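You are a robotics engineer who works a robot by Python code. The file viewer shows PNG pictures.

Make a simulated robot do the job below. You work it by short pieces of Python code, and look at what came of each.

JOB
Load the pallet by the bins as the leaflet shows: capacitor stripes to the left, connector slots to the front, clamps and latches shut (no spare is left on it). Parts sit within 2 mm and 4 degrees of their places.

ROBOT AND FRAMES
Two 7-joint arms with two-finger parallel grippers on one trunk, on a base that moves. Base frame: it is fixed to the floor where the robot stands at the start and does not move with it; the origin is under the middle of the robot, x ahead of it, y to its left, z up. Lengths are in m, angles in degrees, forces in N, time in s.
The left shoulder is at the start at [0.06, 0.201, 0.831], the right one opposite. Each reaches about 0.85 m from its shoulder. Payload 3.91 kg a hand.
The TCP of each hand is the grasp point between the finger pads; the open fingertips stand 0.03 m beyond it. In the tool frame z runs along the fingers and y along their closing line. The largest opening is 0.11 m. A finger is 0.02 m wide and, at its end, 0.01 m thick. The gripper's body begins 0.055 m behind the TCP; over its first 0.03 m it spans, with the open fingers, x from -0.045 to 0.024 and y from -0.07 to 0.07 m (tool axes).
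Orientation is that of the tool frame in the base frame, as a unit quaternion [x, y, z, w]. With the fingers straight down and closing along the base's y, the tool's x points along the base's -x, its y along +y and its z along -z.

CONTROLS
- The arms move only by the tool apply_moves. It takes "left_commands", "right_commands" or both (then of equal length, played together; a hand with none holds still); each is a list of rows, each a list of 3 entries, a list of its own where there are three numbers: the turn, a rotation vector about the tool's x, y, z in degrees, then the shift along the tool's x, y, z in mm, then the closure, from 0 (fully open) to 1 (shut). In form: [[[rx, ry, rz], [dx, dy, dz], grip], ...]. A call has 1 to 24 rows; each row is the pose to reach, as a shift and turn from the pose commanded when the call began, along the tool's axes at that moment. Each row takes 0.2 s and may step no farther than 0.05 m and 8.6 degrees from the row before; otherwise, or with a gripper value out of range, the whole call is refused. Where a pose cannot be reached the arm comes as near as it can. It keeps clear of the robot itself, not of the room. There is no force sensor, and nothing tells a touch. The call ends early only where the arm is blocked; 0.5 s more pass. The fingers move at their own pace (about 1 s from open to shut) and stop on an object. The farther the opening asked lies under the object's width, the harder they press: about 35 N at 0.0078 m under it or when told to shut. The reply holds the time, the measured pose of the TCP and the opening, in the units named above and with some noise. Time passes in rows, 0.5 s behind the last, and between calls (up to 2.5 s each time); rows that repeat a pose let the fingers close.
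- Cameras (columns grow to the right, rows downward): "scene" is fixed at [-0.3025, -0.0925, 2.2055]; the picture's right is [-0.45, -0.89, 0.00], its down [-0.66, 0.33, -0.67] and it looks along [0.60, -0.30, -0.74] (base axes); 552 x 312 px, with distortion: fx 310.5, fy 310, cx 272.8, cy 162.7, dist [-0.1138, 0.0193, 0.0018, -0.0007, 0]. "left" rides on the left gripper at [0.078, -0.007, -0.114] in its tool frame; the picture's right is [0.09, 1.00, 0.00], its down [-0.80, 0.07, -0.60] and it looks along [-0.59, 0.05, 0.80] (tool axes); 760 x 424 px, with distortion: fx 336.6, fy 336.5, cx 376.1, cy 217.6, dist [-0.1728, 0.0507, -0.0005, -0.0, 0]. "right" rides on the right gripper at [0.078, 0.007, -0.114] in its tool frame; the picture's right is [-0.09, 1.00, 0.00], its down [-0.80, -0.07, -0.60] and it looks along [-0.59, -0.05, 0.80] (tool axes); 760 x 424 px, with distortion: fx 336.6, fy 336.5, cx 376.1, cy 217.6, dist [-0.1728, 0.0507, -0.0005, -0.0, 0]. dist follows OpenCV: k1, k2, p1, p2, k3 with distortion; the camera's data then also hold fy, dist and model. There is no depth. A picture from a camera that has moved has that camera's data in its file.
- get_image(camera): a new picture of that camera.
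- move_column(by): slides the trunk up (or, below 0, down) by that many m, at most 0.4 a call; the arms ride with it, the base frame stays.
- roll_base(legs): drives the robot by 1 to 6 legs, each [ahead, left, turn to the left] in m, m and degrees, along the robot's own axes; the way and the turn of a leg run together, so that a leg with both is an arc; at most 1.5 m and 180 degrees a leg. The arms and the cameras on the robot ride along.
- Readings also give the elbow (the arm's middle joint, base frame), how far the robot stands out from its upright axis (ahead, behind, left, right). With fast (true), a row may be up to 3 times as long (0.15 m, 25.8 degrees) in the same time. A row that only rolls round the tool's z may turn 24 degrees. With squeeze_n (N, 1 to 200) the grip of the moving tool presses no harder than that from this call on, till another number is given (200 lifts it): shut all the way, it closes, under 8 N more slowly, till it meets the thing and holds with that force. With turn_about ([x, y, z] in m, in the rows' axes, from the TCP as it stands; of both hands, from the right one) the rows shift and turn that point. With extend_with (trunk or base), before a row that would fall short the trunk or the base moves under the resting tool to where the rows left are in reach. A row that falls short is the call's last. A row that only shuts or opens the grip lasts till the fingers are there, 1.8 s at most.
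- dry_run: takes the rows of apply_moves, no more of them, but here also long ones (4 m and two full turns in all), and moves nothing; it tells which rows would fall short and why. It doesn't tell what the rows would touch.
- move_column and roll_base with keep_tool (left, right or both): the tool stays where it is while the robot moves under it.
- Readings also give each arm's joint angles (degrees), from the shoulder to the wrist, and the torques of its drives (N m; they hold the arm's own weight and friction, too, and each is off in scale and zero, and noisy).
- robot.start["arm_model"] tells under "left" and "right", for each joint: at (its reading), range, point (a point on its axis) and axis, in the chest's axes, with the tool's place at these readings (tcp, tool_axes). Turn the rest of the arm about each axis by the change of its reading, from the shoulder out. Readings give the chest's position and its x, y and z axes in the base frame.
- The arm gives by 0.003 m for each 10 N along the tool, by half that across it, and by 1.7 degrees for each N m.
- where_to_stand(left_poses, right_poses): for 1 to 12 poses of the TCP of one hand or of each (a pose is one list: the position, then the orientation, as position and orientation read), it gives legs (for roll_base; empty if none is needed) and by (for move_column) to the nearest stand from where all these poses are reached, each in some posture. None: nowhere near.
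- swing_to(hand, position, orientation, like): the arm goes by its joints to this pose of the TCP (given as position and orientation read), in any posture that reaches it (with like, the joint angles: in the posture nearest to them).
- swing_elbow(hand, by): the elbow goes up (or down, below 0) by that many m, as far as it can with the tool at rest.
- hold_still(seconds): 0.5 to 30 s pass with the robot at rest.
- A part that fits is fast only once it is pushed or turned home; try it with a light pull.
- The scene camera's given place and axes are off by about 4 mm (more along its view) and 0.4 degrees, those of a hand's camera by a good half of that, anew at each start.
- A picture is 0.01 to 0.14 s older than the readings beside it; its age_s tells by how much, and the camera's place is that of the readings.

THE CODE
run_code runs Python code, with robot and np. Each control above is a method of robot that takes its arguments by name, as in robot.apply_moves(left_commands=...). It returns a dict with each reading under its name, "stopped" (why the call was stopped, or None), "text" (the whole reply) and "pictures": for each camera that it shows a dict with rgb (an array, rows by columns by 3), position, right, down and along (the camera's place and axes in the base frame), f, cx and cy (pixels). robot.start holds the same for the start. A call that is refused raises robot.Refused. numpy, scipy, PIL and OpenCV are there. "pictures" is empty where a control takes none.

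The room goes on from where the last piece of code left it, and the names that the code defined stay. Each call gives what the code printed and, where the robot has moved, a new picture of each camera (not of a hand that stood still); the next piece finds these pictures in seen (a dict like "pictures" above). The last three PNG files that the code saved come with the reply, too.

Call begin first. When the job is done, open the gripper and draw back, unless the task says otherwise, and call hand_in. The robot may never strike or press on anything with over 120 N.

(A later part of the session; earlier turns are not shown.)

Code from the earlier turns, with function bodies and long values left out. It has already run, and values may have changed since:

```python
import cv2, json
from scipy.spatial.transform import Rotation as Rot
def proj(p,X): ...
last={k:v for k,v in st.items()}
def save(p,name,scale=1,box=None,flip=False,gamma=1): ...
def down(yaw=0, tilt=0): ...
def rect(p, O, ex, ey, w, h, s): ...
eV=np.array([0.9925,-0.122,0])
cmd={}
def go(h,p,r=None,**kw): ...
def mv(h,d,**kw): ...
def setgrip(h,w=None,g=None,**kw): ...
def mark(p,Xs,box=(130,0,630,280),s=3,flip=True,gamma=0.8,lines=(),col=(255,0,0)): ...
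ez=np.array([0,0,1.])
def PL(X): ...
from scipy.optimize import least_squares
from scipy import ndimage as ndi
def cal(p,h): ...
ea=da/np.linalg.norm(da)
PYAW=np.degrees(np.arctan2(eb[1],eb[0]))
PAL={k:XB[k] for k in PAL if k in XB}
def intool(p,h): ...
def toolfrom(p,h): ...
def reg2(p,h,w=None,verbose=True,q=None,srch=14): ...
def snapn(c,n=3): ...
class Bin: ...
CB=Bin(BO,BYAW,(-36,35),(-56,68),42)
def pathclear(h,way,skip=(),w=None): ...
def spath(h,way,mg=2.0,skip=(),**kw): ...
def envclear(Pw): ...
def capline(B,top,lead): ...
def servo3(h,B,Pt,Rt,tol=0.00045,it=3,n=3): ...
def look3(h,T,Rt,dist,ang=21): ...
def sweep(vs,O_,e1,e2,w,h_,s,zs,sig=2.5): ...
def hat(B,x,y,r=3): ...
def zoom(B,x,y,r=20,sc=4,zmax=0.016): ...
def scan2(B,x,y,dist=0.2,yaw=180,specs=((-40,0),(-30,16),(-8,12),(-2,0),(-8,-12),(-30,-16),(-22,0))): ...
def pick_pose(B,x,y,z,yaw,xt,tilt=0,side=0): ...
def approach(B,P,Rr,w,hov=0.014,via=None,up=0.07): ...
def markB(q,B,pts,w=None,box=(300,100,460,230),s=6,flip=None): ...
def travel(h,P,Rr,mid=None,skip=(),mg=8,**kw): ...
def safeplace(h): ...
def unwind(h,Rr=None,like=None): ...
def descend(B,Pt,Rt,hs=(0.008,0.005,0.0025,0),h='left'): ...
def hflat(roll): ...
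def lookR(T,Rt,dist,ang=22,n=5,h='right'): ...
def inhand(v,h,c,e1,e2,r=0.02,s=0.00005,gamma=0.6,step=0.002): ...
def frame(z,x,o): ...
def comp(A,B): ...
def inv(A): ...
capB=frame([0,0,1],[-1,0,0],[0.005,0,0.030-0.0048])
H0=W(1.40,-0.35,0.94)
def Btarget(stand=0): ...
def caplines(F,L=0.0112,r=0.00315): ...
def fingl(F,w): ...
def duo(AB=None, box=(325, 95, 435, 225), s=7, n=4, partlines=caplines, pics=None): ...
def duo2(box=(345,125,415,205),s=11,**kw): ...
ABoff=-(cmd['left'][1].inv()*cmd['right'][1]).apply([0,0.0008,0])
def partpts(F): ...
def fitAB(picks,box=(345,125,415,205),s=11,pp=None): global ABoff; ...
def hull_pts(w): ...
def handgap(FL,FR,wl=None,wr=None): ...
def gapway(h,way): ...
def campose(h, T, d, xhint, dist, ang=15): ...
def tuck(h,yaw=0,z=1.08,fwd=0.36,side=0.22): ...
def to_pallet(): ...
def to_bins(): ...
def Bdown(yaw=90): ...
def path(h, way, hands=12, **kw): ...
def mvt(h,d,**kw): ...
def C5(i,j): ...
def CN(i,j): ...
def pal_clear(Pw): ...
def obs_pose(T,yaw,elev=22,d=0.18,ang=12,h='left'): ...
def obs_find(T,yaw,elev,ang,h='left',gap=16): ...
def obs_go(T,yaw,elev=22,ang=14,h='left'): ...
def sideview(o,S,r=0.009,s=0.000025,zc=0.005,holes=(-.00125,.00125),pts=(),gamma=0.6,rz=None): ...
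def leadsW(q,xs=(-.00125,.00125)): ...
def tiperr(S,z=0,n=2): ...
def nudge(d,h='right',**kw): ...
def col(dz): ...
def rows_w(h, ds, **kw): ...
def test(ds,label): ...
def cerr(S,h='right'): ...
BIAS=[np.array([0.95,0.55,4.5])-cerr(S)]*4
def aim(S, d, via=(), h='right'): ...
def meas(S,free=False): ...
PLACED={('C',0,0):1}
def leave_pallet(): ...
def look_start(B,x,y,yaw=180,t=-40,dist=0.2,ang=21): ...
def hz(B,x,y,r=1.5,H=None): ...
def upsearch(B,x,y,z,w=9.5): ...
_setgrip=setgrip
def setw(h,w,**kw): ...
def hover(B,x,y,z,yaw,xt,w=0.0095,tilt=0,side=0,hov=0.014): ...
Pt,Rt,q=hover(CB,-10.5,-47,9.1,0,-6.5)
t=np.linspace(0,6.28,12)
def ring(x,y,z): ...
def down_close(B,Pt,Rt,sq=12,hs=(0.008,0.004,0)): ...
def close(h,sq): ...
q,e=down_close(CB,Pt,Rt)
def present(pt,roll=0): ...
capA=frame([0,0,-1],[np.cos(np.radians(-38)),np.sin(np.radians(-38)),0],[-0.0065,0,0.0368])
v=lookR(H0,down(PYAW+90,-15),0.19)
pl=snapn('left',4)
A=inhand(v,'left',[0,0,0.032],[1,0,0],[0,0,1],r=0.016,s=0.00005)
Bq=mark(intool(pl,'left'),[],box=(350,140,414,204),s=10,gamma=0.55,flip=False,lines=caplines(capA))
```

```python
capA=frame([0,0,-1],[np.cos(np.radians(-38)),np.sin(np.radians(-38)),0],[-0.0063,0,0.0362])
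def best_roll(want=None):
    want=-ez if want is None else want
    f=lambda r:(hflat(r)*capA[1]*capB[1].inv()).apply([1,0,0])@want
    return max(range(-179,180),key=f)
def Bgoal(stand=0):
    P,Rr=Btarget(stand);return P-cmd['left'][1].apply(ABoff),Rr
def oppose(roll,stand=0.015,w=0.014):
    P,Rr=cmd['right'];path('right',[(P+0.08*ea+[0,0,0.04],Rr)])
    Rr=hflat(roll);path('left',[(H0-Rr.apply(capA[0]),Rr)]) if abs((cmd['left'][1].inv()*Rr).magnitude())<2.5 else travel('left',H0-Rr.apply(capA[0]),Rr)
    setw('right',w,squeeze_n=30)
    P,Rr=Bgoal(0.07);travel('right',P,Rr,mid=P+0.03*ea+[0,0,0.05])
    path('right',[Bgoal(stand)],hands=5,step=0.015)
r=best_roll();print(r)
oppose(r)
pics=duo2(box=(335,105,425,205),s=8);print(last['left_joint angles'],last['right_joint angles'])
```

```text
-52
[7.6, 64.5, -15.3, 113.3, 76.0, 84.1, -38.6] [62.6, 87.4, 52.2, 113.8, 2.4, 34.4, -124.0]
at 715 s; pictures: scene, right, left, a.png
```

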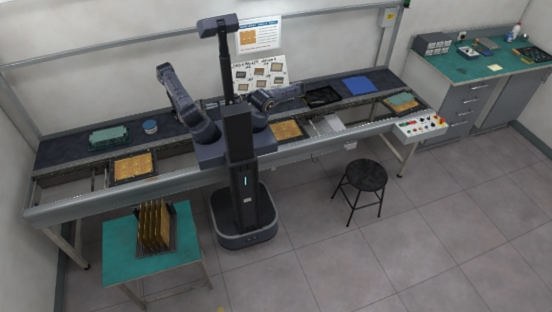

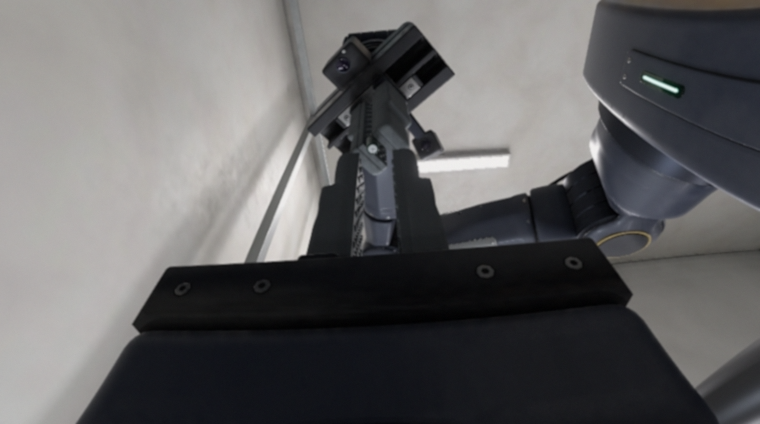

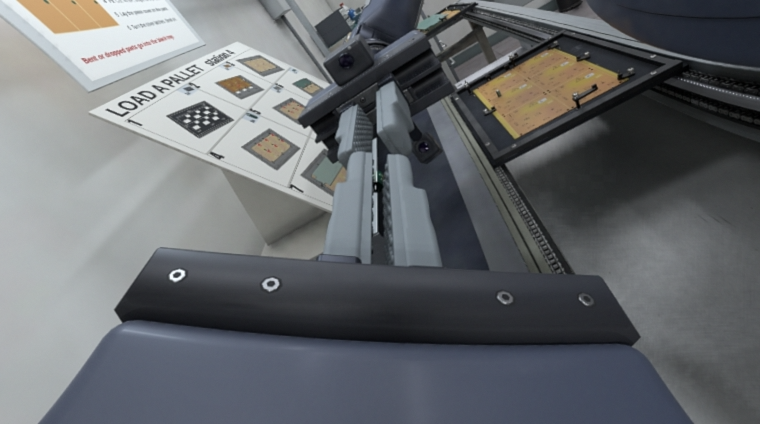

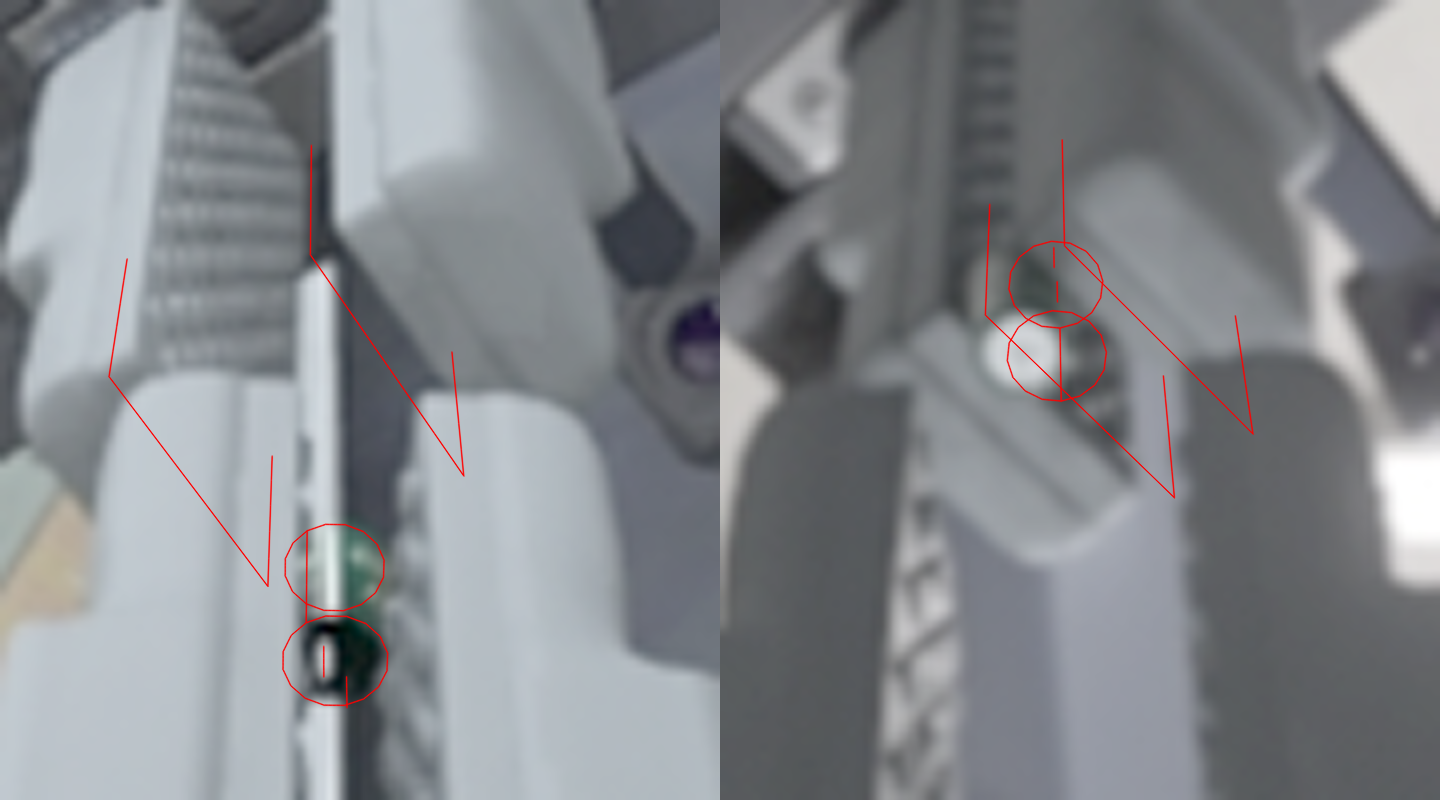

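```python
bx=dict(box=(335,105,425,205),s=8)
print(fitAB([((1057,356),(1025,353)),((311,255),(338,224)),((109,376),(135,345)),((1174,496),(1140,492))],**bx))
path('right',[Bgoal(0.005)],hands=None,step=0.004,free=False,chk=False)
pics=duo2(**bx)
```

```text
shift [1.55 1.62 1.04] res [-0.5 -0.5 -0.   0.4  0.1  0.5  0.1 -0.3] part in B [ 5.46 -2.06 41.47] want [ 5.   0.  25.2]
[ 0.4603 -2.061  16.273 ]
at 716 s; pictures: scene, right, a.png
```

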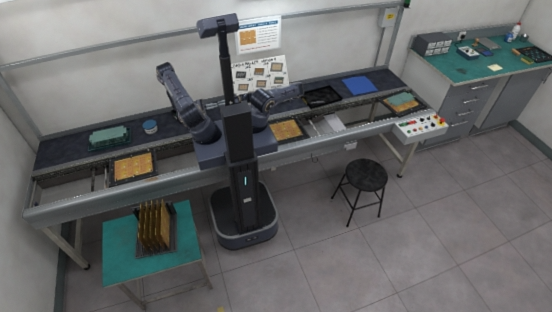

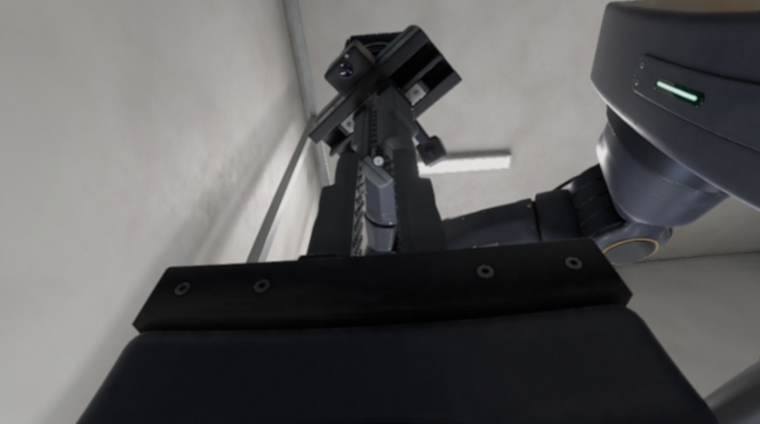

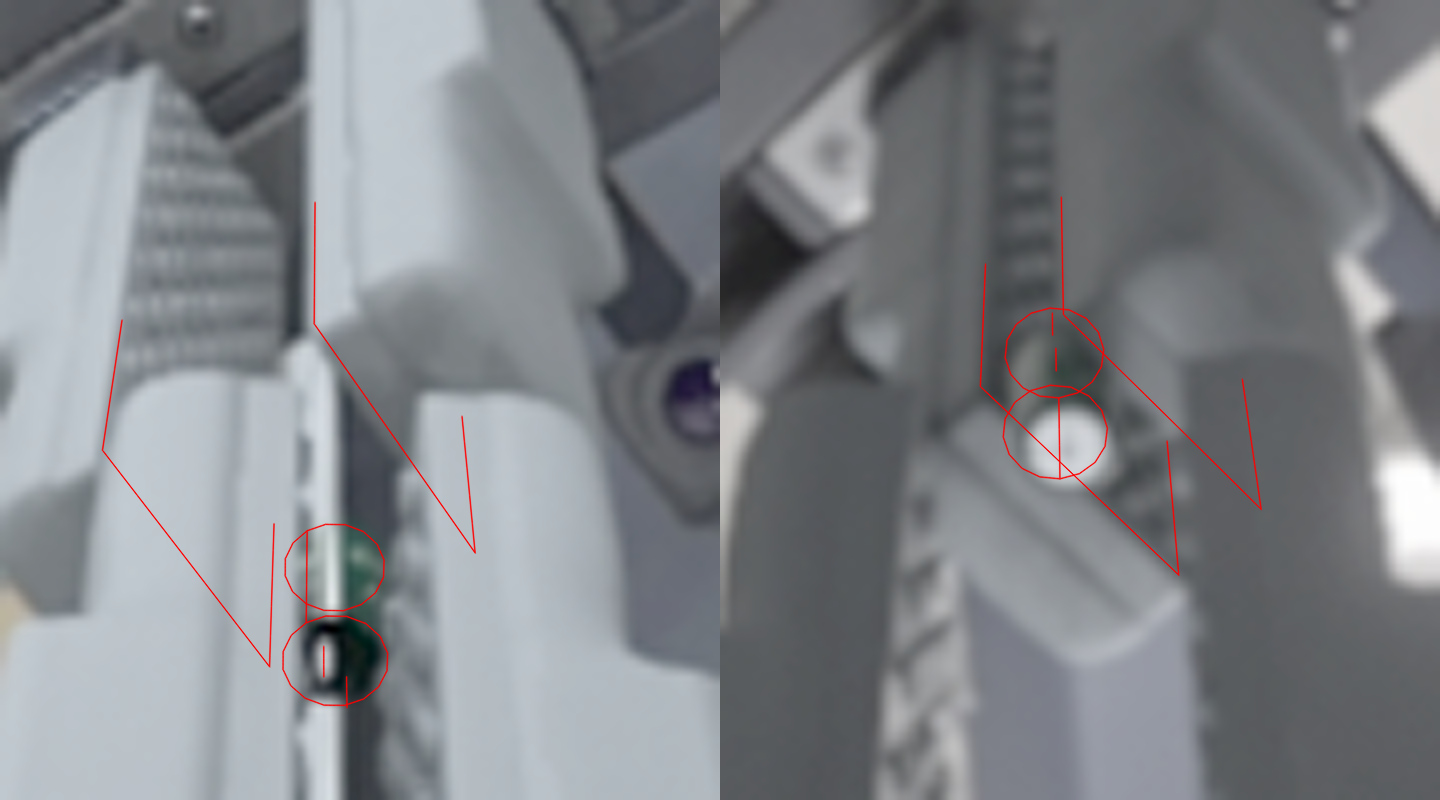

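```python
ab0=ABoff.copy()
print(fitAB([((1055,432),(1069,447)),((314,324),(308,330)),((103,450),(97,458)),((1179,575),(1188,586))],**bx))
ABoff=ab0+(ABoff-ab0)*0.65
path('right',[Bgoal(0.0)],hands=None,step=0.003,free=False,chk=False)
pics=duo2(**bx)
```

```text
shift [-0.64 -0.21 -0.47] res [-0.5 -0.8  0.2  0.8  0.1  0.5 -0.1 -0.4] part in B [ 4.62  0.56 29.73] want [ 5.   0.  25.2]
[-0.3769  0.5635  4.531 ]
at 717 s; pictures: scene, right, a.png
```

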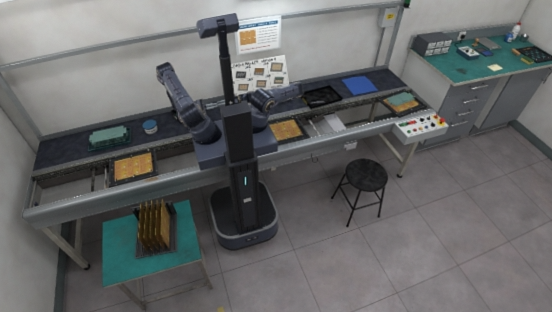

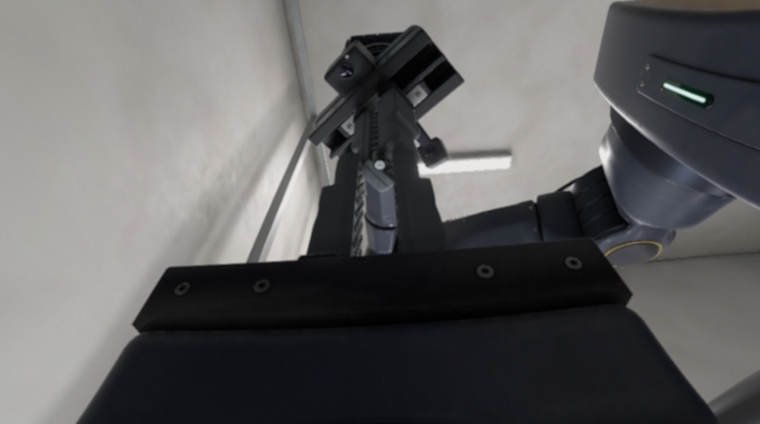

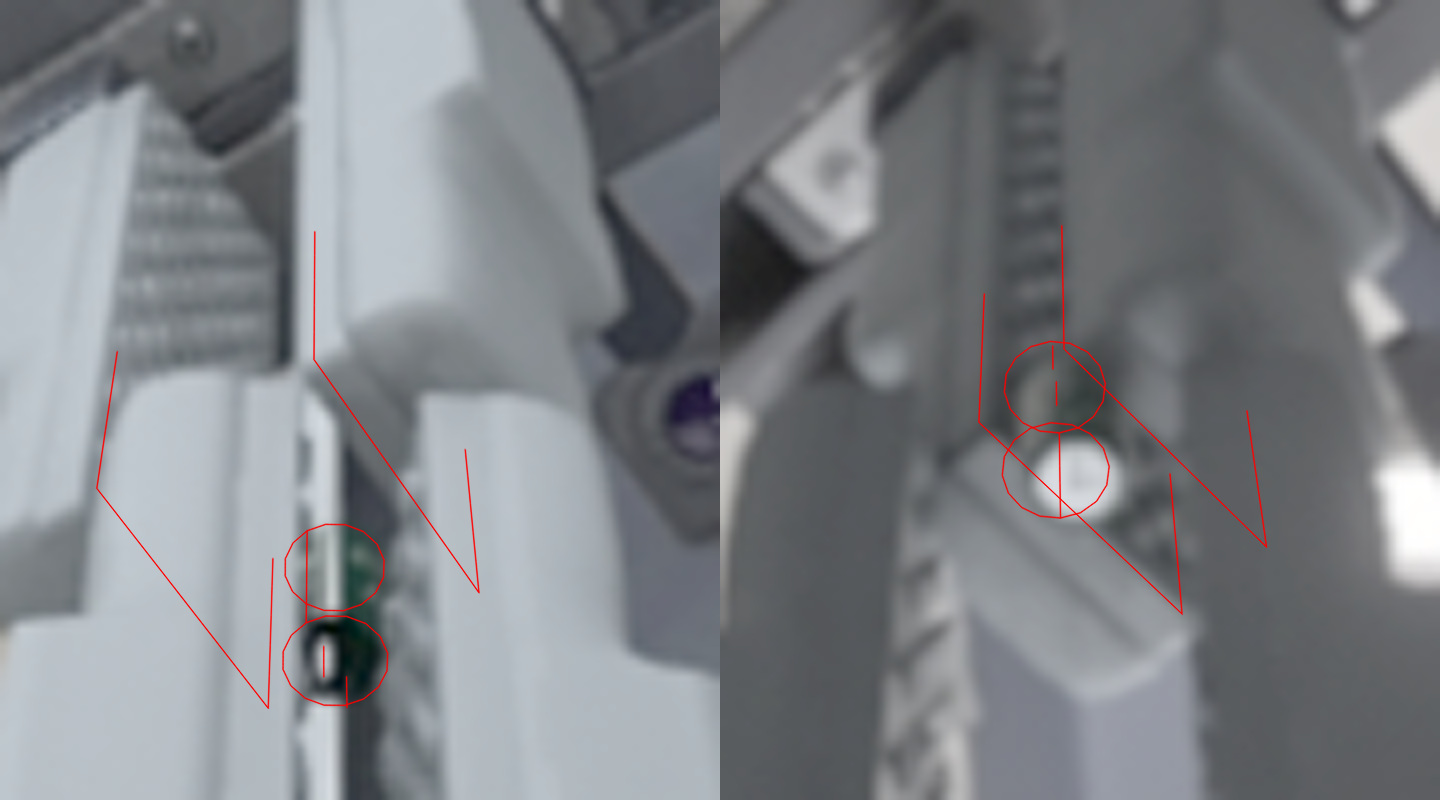

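```python
def topdisc(pr,near=None):
    pt=intool(pr,'right');c=proj(pt,[capB[0] if near is None else near])[0];x0,y0=int(c[0])-9,int(c[1])-10
    g=pr['rgbf'][y0:y0+21,x0:x0+19].mean(2);g2=cv2.resize(g,None,fx=4,fy=4,interpolation=cv2.INTER_CUBIC)
    k=(np.hypot(*np.mgrid[-28:29,-28:29])<19).astype(np.float32);k2=(np.hypot(*np.mgrid[-28:29,-28:29])<26).astype(np.float32)-k
    r=cv2.filter2D(g2,-1,k/k.sum()-k2/k2.sum());iy,ix=np.unravel_index(r.argmax(),r.shape);uv=np.array([x0+(ix+.5)/4-.5,y0+(iy+.5)/4-.5])
    s=least_squares(lambda x:proj(pt,[capB[0]+[x[0]*1e-3,x[1]*1e-3,0]])[0]-uv,[0,0]);return s.x,r.max(),uv
def centreB(n=5,tol=0.5,f=topdisc):
    for i in range(n):
        d,sc,uv=f(snapn('right',3));print('disc',d.round(2),round(sc))
        if abs(d[1])<tol or i==n-1: return d
        P,Rr=cmd['right'];P2=P+Rr.apply([0,d[1]*0.75e-3,0]);path('right',[(P2-Rr.apply([0,0,0.002]),Rr),(P2,Rr)],hands=None,free=False,chk=False)
d=centreB()
def swap(sq=18,wl=0.016):
    w=close('right',sq);print('right',w)
    if not 0.004<w<0.0068: print('not holding');return False
    setw('left',wl,squeeze_n=30);mvt('left',[0,0,-12],step=0.004,chk=False);mvt('left',[0,0,-45],step=0.02)
    print(last['right_width']);return True
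if abs(d[1])<0.7: swap()
pr=snapn('right',4);print(topdisc(pr))
save(mark(intool(pr,'right'),[],box=(345,125,415,205),s=8,gamma=0.55,flip=False,lines=caplines(capB)),'a.png')
```

```text
disc [-0.79  1.3 ] 84
disc [-0.5  -0.32] 90
right 0.0052
0.0052
(array([-0.9434,  0.1079]), np.float32(75.39912), array([376.875, 165.125]))
at 722 s; pictures: scene, right, left, a.png
```

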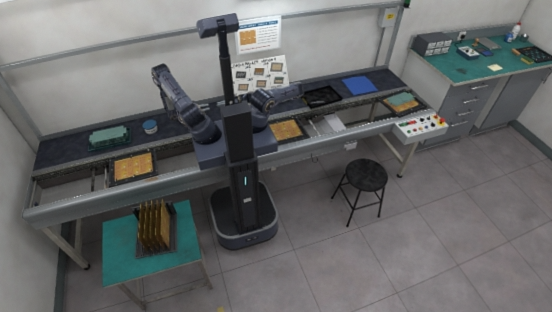

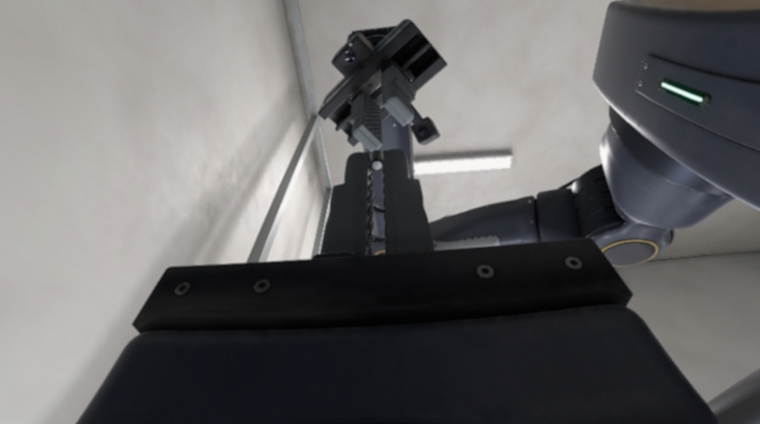

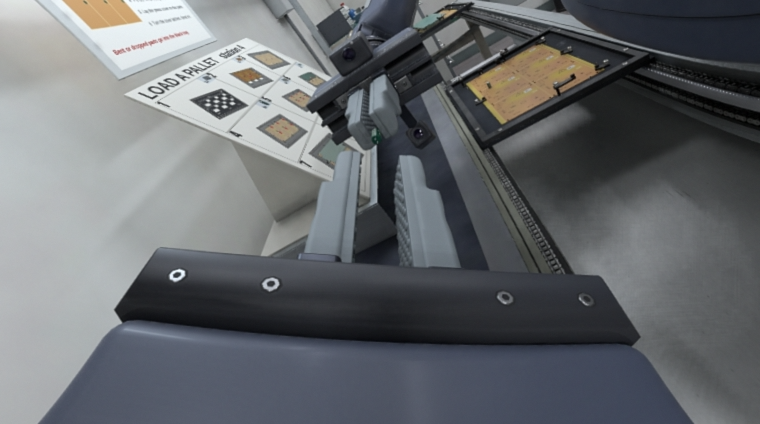

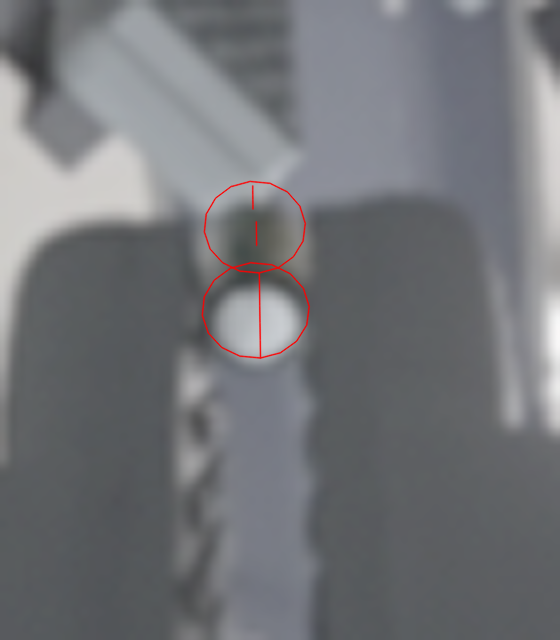

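```python
def endon(tipB,dist=0.105,ang=14,n=8,tilt=0):
    P,Rr=cmd['right'];zc=Rr.apply([0,0,1]);tip=P+Rr.apply(tipB);x=cmd['left'][1].apply([1,0,0])
    E=campose('left',tip,-zc,x,dist,ang);E0=campose('left',tip,-zc,x,dist+0.06,ang)
    spath('left',[E0,E]);return cal(snapn('left',n),'left')
v=endon([0.004,0,0.038])
A=inhand(v,'right',[0.004,0,0.038],[1,0,0],[0,-1,0],r=0.016,s=0.00005,gamma=0.6)
Bq=inhand(v,'right',[0.004,0,0.038],[1,0,0],[0,-1,0],r=0.008,s=0.000025,gamma=0.6,step=0.001)
save(np.hstack([A,Bq]),'a.png')
```

```text
at 724 s; pictures: scene, right, left, a.png
```

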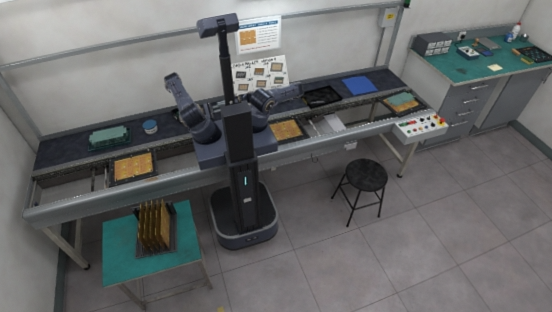

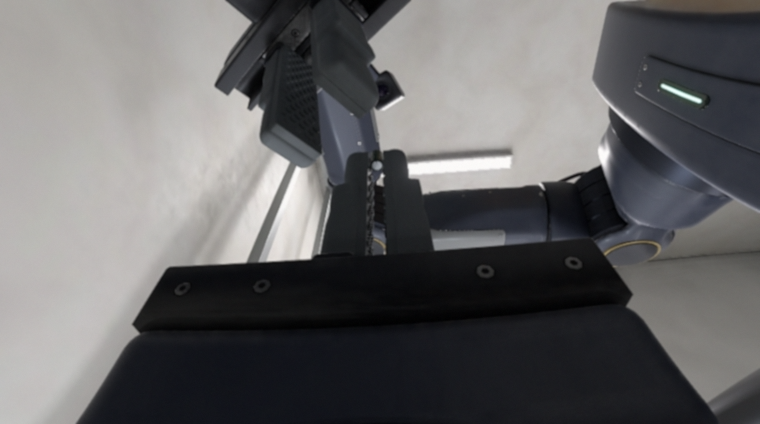

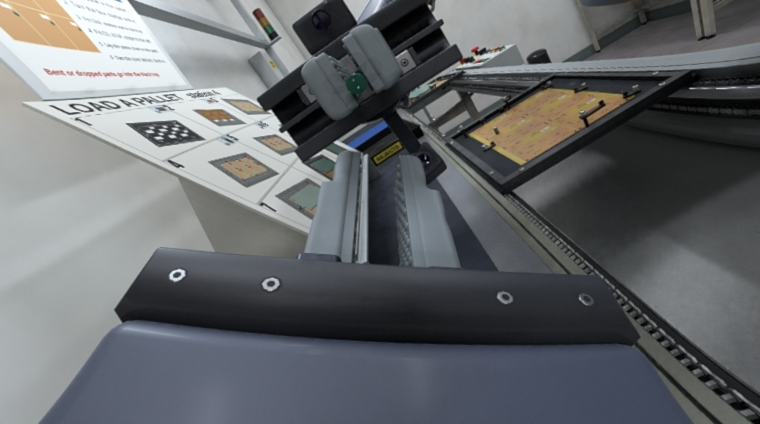

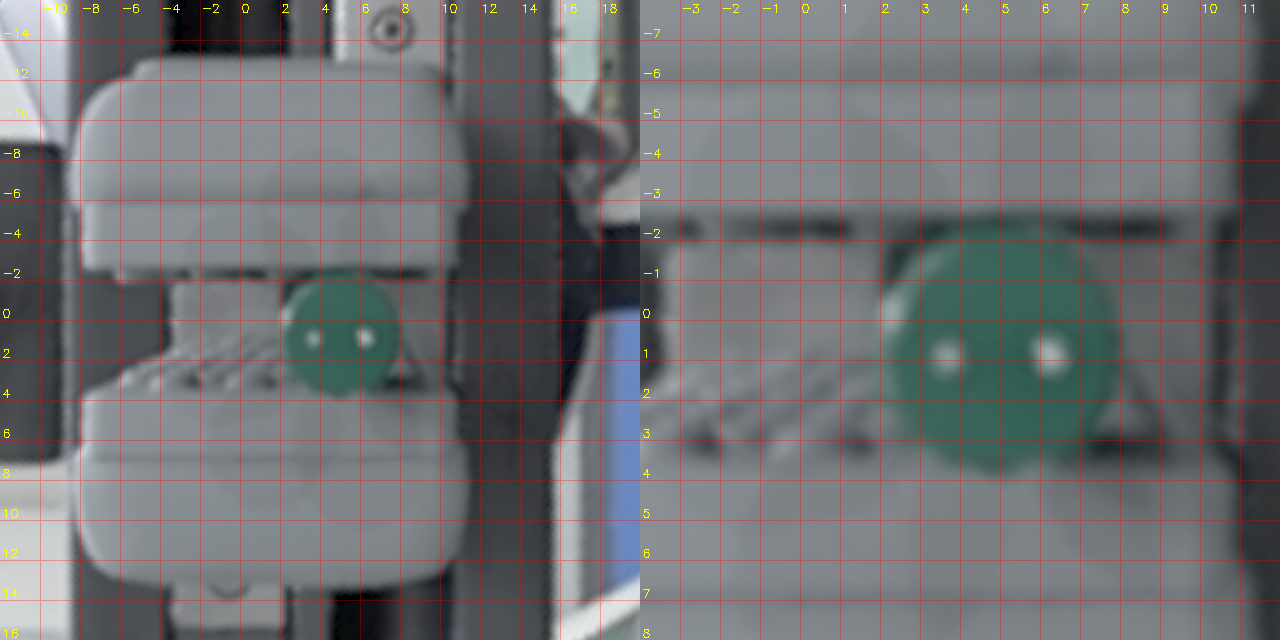

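```python
def blobs(v,c,pts,z):
    s=0.00005;n=161;P,Rr=cmd['right'];out=[]
    for x,y in pts:
        a=rect(v,P+Rr.apply([x*1e-3,-y*1e-3,z]),Rr.apply([1,0,0]),Rr.apply([0,-1,0]),41,41,s)[...,0].astype(float);a=np.maximum(a-(a.min()+0.45*(a.max()-a.min())),0)*(np.hypot(*np.mgrid[-20:21,-20:21])<18)
        cy,cx=ndi.center_of_mass(a);out.append((x+(cx-20)*s*1e3,y+(cy-20)*s*1e3))
    return np.array(out)
b=blobs(v,None,[(3.7,.93),(6.25,.85)],0.038);ang=np.degrees(np.arctan2(-(b[1,1]-b[0,1]),b[1,0]-b[0,0]));print(b,ang)
leadB=np.array([0.00385,-0.0003,0.0406]);RcB=Rot.from_euler('z',ang,degrees=True);RI=Bdown(90)*RcB.inv()
def leave_handover():
    mvt('left',[0,0,-70],step=0.03);P,Rr=cmd['right'];path('right',[(P+0.05*ea+[0,0,0.06],Rr)])
    tuck('left');tuck('right',90)
leave_handover();print(last['right_width'],last['left_joint angles'],last['right_joint angles'])
to_pallet()
print({k:np.round(PL(p)*1e3,1).tolist() for k,p in PAL.items()})
```

```text
[[3.6901 0.9405]
 [6.2442 0.882 ]] 1.3121378443155363
0.0052 [-45.1, 12.4, -44.8, 117.3, -13.7, 54.9, 9.0] [31.2, 12.3, 43.0, 117.4, -32.3, 62.1, -60.8]
{'sLF': [-146.1, -98.1, 8.5], 'sLB': [-145.8, 92.8, 9.0], 'sRF': [142.7, -96.1, 8.7], 'sRB': [142.5, 92.4, 9.3], 'sBL': [-108.5, 118.8, 7.5], 'sBR': [103.5, 118.4, 7.7], 'cFL': [-111.5, -90.8, 8.4], 'cFM': [-1.5, -90.8, 8.6], 'cFR': [107.5, -90.7, 8.4], 'cB': [-7.4, 92.0, 8.4], 'lL': [-127.5, -6.9, 23.2], 'lR': [122.8, -9.0, 23.1], 'lB': [107.6, 90.4, 23.1]}
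at 740 s; pictures: scene, right, left
```

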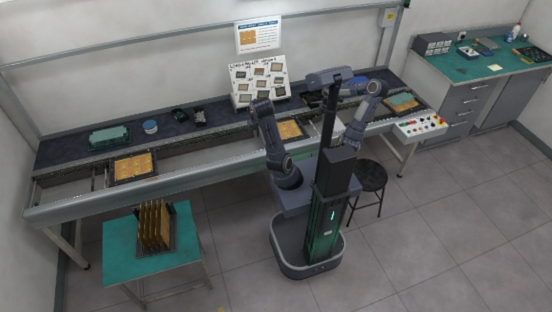

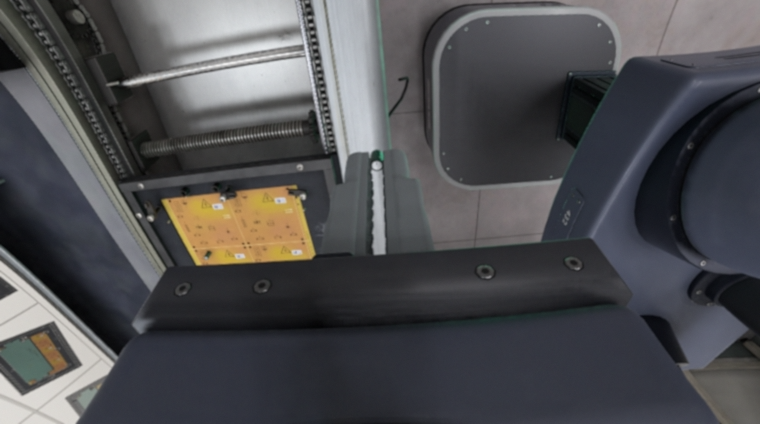

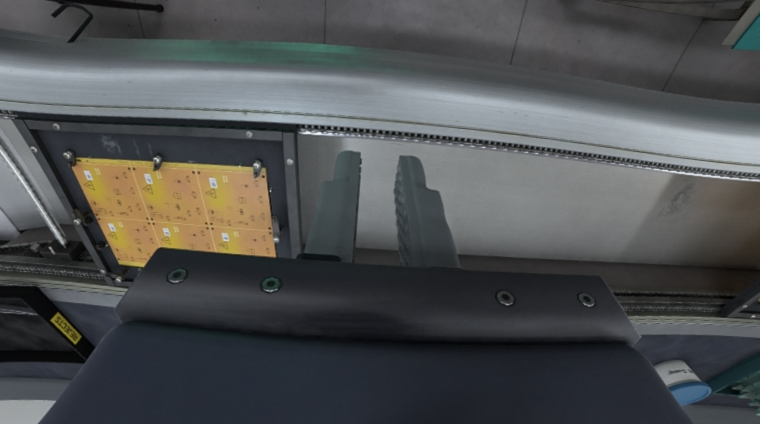

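```python
def hover_site(S,h0=25):
    global BIAS
    P=S+h0*1e-3*ez-RI.apply(leadB);travel('right',P+[0,0,0.05],RI);spath('right',[(P,RI)],step=0.02)
    e,Rm,q=tiperr(S);er=RI*Rm.inv();print('arrive',e.round(2),er.as_rotvec(degrees=True).round(2),q['nreg'])
    p0,r0=cmd['right'];r1=er*r0;go('right',p0+r0.apply(leadB)-r1.apply(leadB),r1,free=False,chk=False)
    BIAS=[];e,Rm,q=meas(S,True)
    for z in(14,9,5):
        aim(S,[0,0,z]);e,Rm,q=meas(S,True);print(e.round(2),(Rm*RI.inv()).as_rotvec(degrees=True).round(2),q['nreg'])
    return q
def observe(S,yaw=-10,elev=22):
    setw('left',0.11)
    d=obs_find(S+0.003*ez,yaw,elev,14);E=obs_pose(S+0.003*ez,yaw,elev+6,d+0.06,14);travel('left',*E,mid=E[0]+[0,0,0.08]-0.03*ea)
    spath('left',[obs_pose(S+0.003*ez,yaw,elev,d,14)],mg=5,step=0.02);return d
S=C5(-1,0);q=hover_site(S)
print(observe(S),last['left_joint angles'])
aim(S,[0,0,2.5]);e,Rm,q=meas(S,True);print(e.round(2))
o=reg2(snapn('left',5),'left')
def bodyW(q):
    P,Rm=toolfrom(q,'right');return [P+Rm.apply(leadB+RcB.apply([x,0,z])) for x in(-.00315,.00315) for z in(-.0038,-.007)]
save(sideview(o,S,pts=leadsW(q)+bodyW(q)),'a.png')
```

```text
arrive [-0.04  0.96 24.95] [ 0.04 -0.06 -0.3 ] 92
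[-0.29 -1.1  14.5 ] [-0.1   0.16 -0.23] 92
[ 0.03 -0.55  9.54] [-0.07  0.07 -0.22] 89
[ 0.11 -0.62  4.64] [-0.06  0.07 -0.22] 86
0.21000000000000005 [-50.4, 61.4, -43.2, 117.5, -2.7, -33.8, 24.2]
[ 0.94 -0.12  2.86]
reg2 left 101 [ 0.7 -0.5  0.8  0.4  0.  -1.3] 0.14
at 753 s; pictures: scene, right, left, a.png
```

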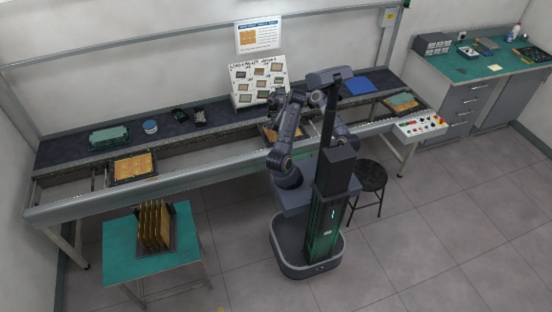

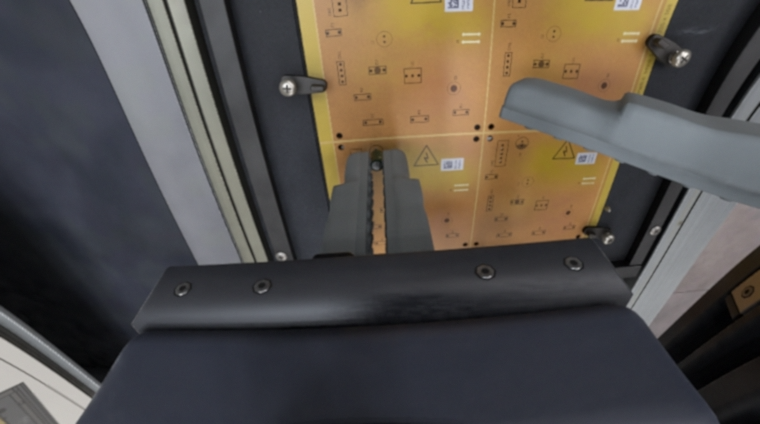

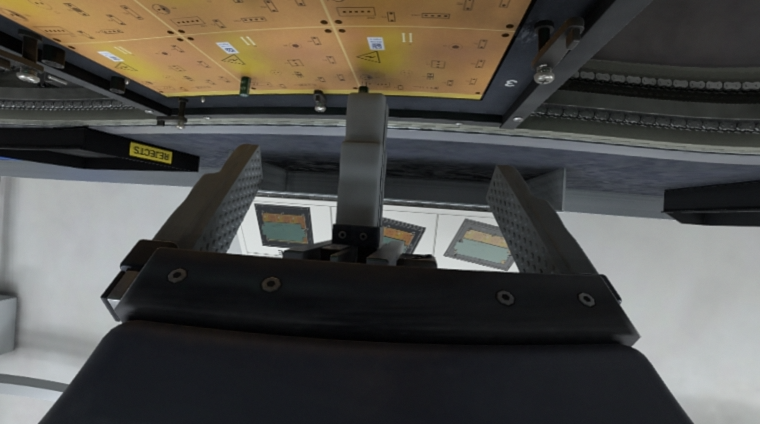

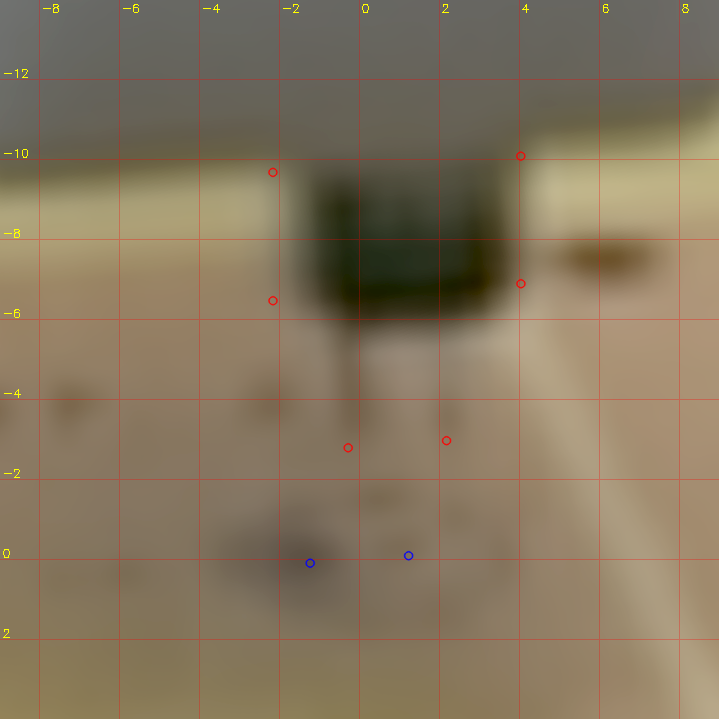

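```python
leadB[2]=0.0403
def try_insert(S,L=3.8,tries=5,off=(0,0),tol=0.4):
    o=np.array([*off,0.])
    for t in range(tries):
        for k in range(6):
            aim(S,o+[0,0,1.4],via=[o+[0,0,4]]);e,Rm,q=meas(S,True)
            if np.hypot(*(e-o)[:2])<tol and e[2]>0.2: break
        print('hover',e.round(2),end=' ')
        aim(S,o+[0,0,-1.4]);e,Rm,q=meas(S);print('down',e.round(2),(Rm*RI.inv()).as_rotvec(degrees=True).round(2))
        if e[2]<-0.75:
            aim(S,o+[0,0,-2.9]);e,Rm,q=meas(S);print('   on',e.round(2))
            if e[2]<-1.9:
                aim(S,o+[0,0,-L-1.4]);e,Rm,q=meas(S);print('   seat',e.round(2),(Rm*RI.inv()).as_rotvec(degrees=True).round(2));return e,q
    aim(S,o+[0,0,2]);e,Rm,q=meas(S);return None,q
BIAS=[b+[0,0,0] for b in BIAS]
e,q=try_insert(S)
o=reg2(snapn('left',5),'left');A1=sideview(o,S,pts=leadsW(q)+bodyW(q),s=0.00004);save(A1,'a.png')
```

```text
hover [ 0.01 -0.06  1.39] down [-0.35 -0.02 -1.91] [-0.09  0.13 -0.2 ]
   on [ 0.05 -0.03 -2.71]
   seat [ 0.01 -0.02 -3.51] [-0.09  0.06 -0.22]
reg2 left 97 [ 0.8 -0.7  0.8  0.4  0.1 -1.5] 0.16
at 758 s; pictures: scene, right, a.png
```

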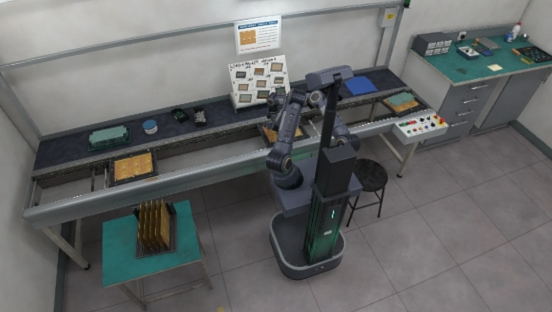

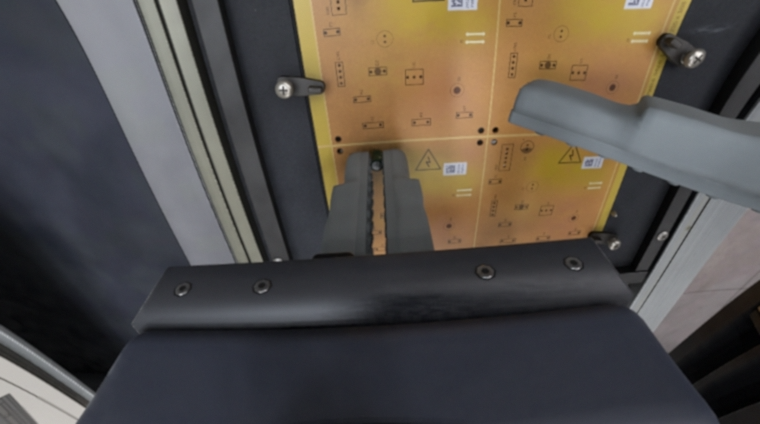

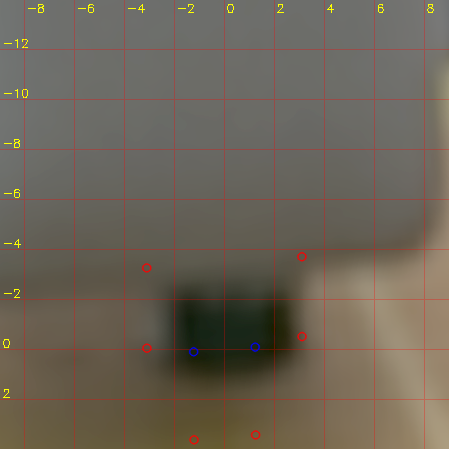

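```python
def release(S,w=0.013):
    setw('right',w);aim(S,[0,0,25],via=[[0,0,0],[0,0,10]])
    o=reg2(snapn('left',4),'left');return sideview(o,S,s=0.00004)
A=release(S);PLACED[('C',-1,0)]=1
leave_pallet();to_bins()
Pt,Rt,q=hover(CB,11.5,-40.7,9.3,0,-3)
Bq=markB(q,CB,ring(11.5,-40.7,12.4),box=(325,120,435,210),s=5)
save(np.hstack([A[:450],Bq[:449]]) if A.shape[0]==449 else np.hstack([A,Bq]),'a.png')
```

```text
reg2 left 104 [ 0.7 -0.6  0.7  0.3 -0.4 -1.5] 0.19
w 0.0099
  servo3 [ 2.05 -0.6  -0.31] 92
  servo3 [-0.77 -0.74  0.47] 94
at 788 s; pictures: scene, right, left, a.png
```

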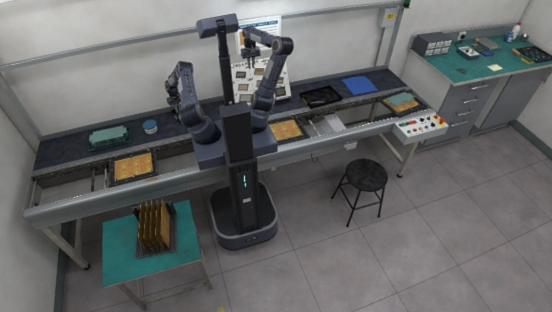

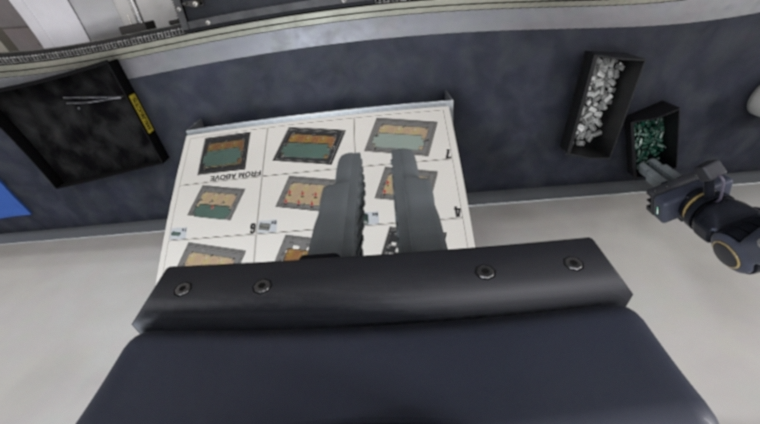

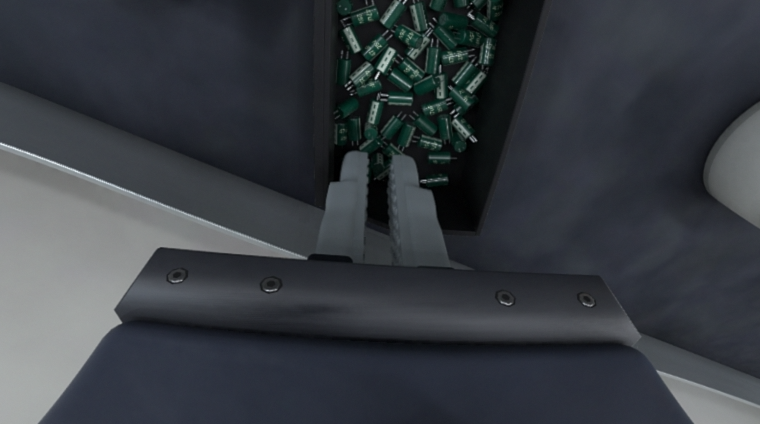

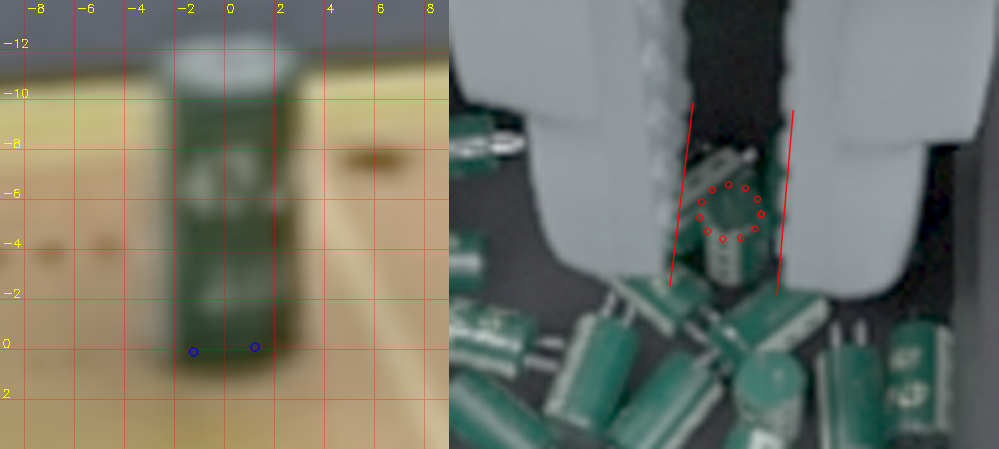

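```python
def pick_up(B,Pt,Rt,pts=[],sq=12,wr=(0.0045,0.0066)):
    q,e=down_close(B,Pt,Rt);A=markB(q,B,pts,box=(330,120,430,210),s=5)
    if e is None: return A,False
    w=close('left',sq);print('w',w)
    if not wr[0]<w<wr[1]: return np.hstack([A,markB(cal(snapn('left',3),'left'),B,[],box=(330,120,430,210),s=5)]),False
    mv('left',[0,0,0.012],step=0.004,free=False);mv('left',[0,0,0.05],step=0.015)
    p=cal(snapn('left',3),'left');print(p['w'])
    return np.hstack([A,markB(p,B,[],box=(330,120,430,210),s=5)]),wr[0]<p['w']<wr[1]
def showA(lines=None,name='b.png'):
    mv('left',[0,0,0.06]);present(capA[0]);setw('right',0.11,squeeze_n=30)
    v=lookR(H0,down(PYAW+90,-15),0.19);pl=snapn('left',5)
    A=inhand(v,'left',[0,0,0.032],[1,0,0],[0,0,1],r=0.016,s=0.00005)
    Bq=mark(intool(pl,'left'),[],box=(350,140,414,204),s=10,gamma=0.55,flip=False,lines=(lines or caplines)(capA))
    save(np.hstack([A,Bq]),name);return v,pl
def capframe(ang,x,z): return frame([0,0,-1],[np.cos(np.radians(ang)),np.sin(np.radians(ang)),0],[x*1e-3,0,z*1e-3])
A,ok=pick_up(CB,Pt,Rt,ring(11.5,-40.7,12.4));save(A,'a.png')
if ok:
    capA=capframe(15,-3,36.4);v,pl=showA()
```

```text
servo3 [-0.78 -0.74  0.46] 93
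  servo3 [-0.05  1.08 -0.09] 91
  servo3 [-0.38  0.63  0.5 ] 83
  servo3 [-0.43  0.39 -0.27] 79
w 0.0055
0.0055
at 806 s; pictures: scene, right, left, a.png, b.png
```

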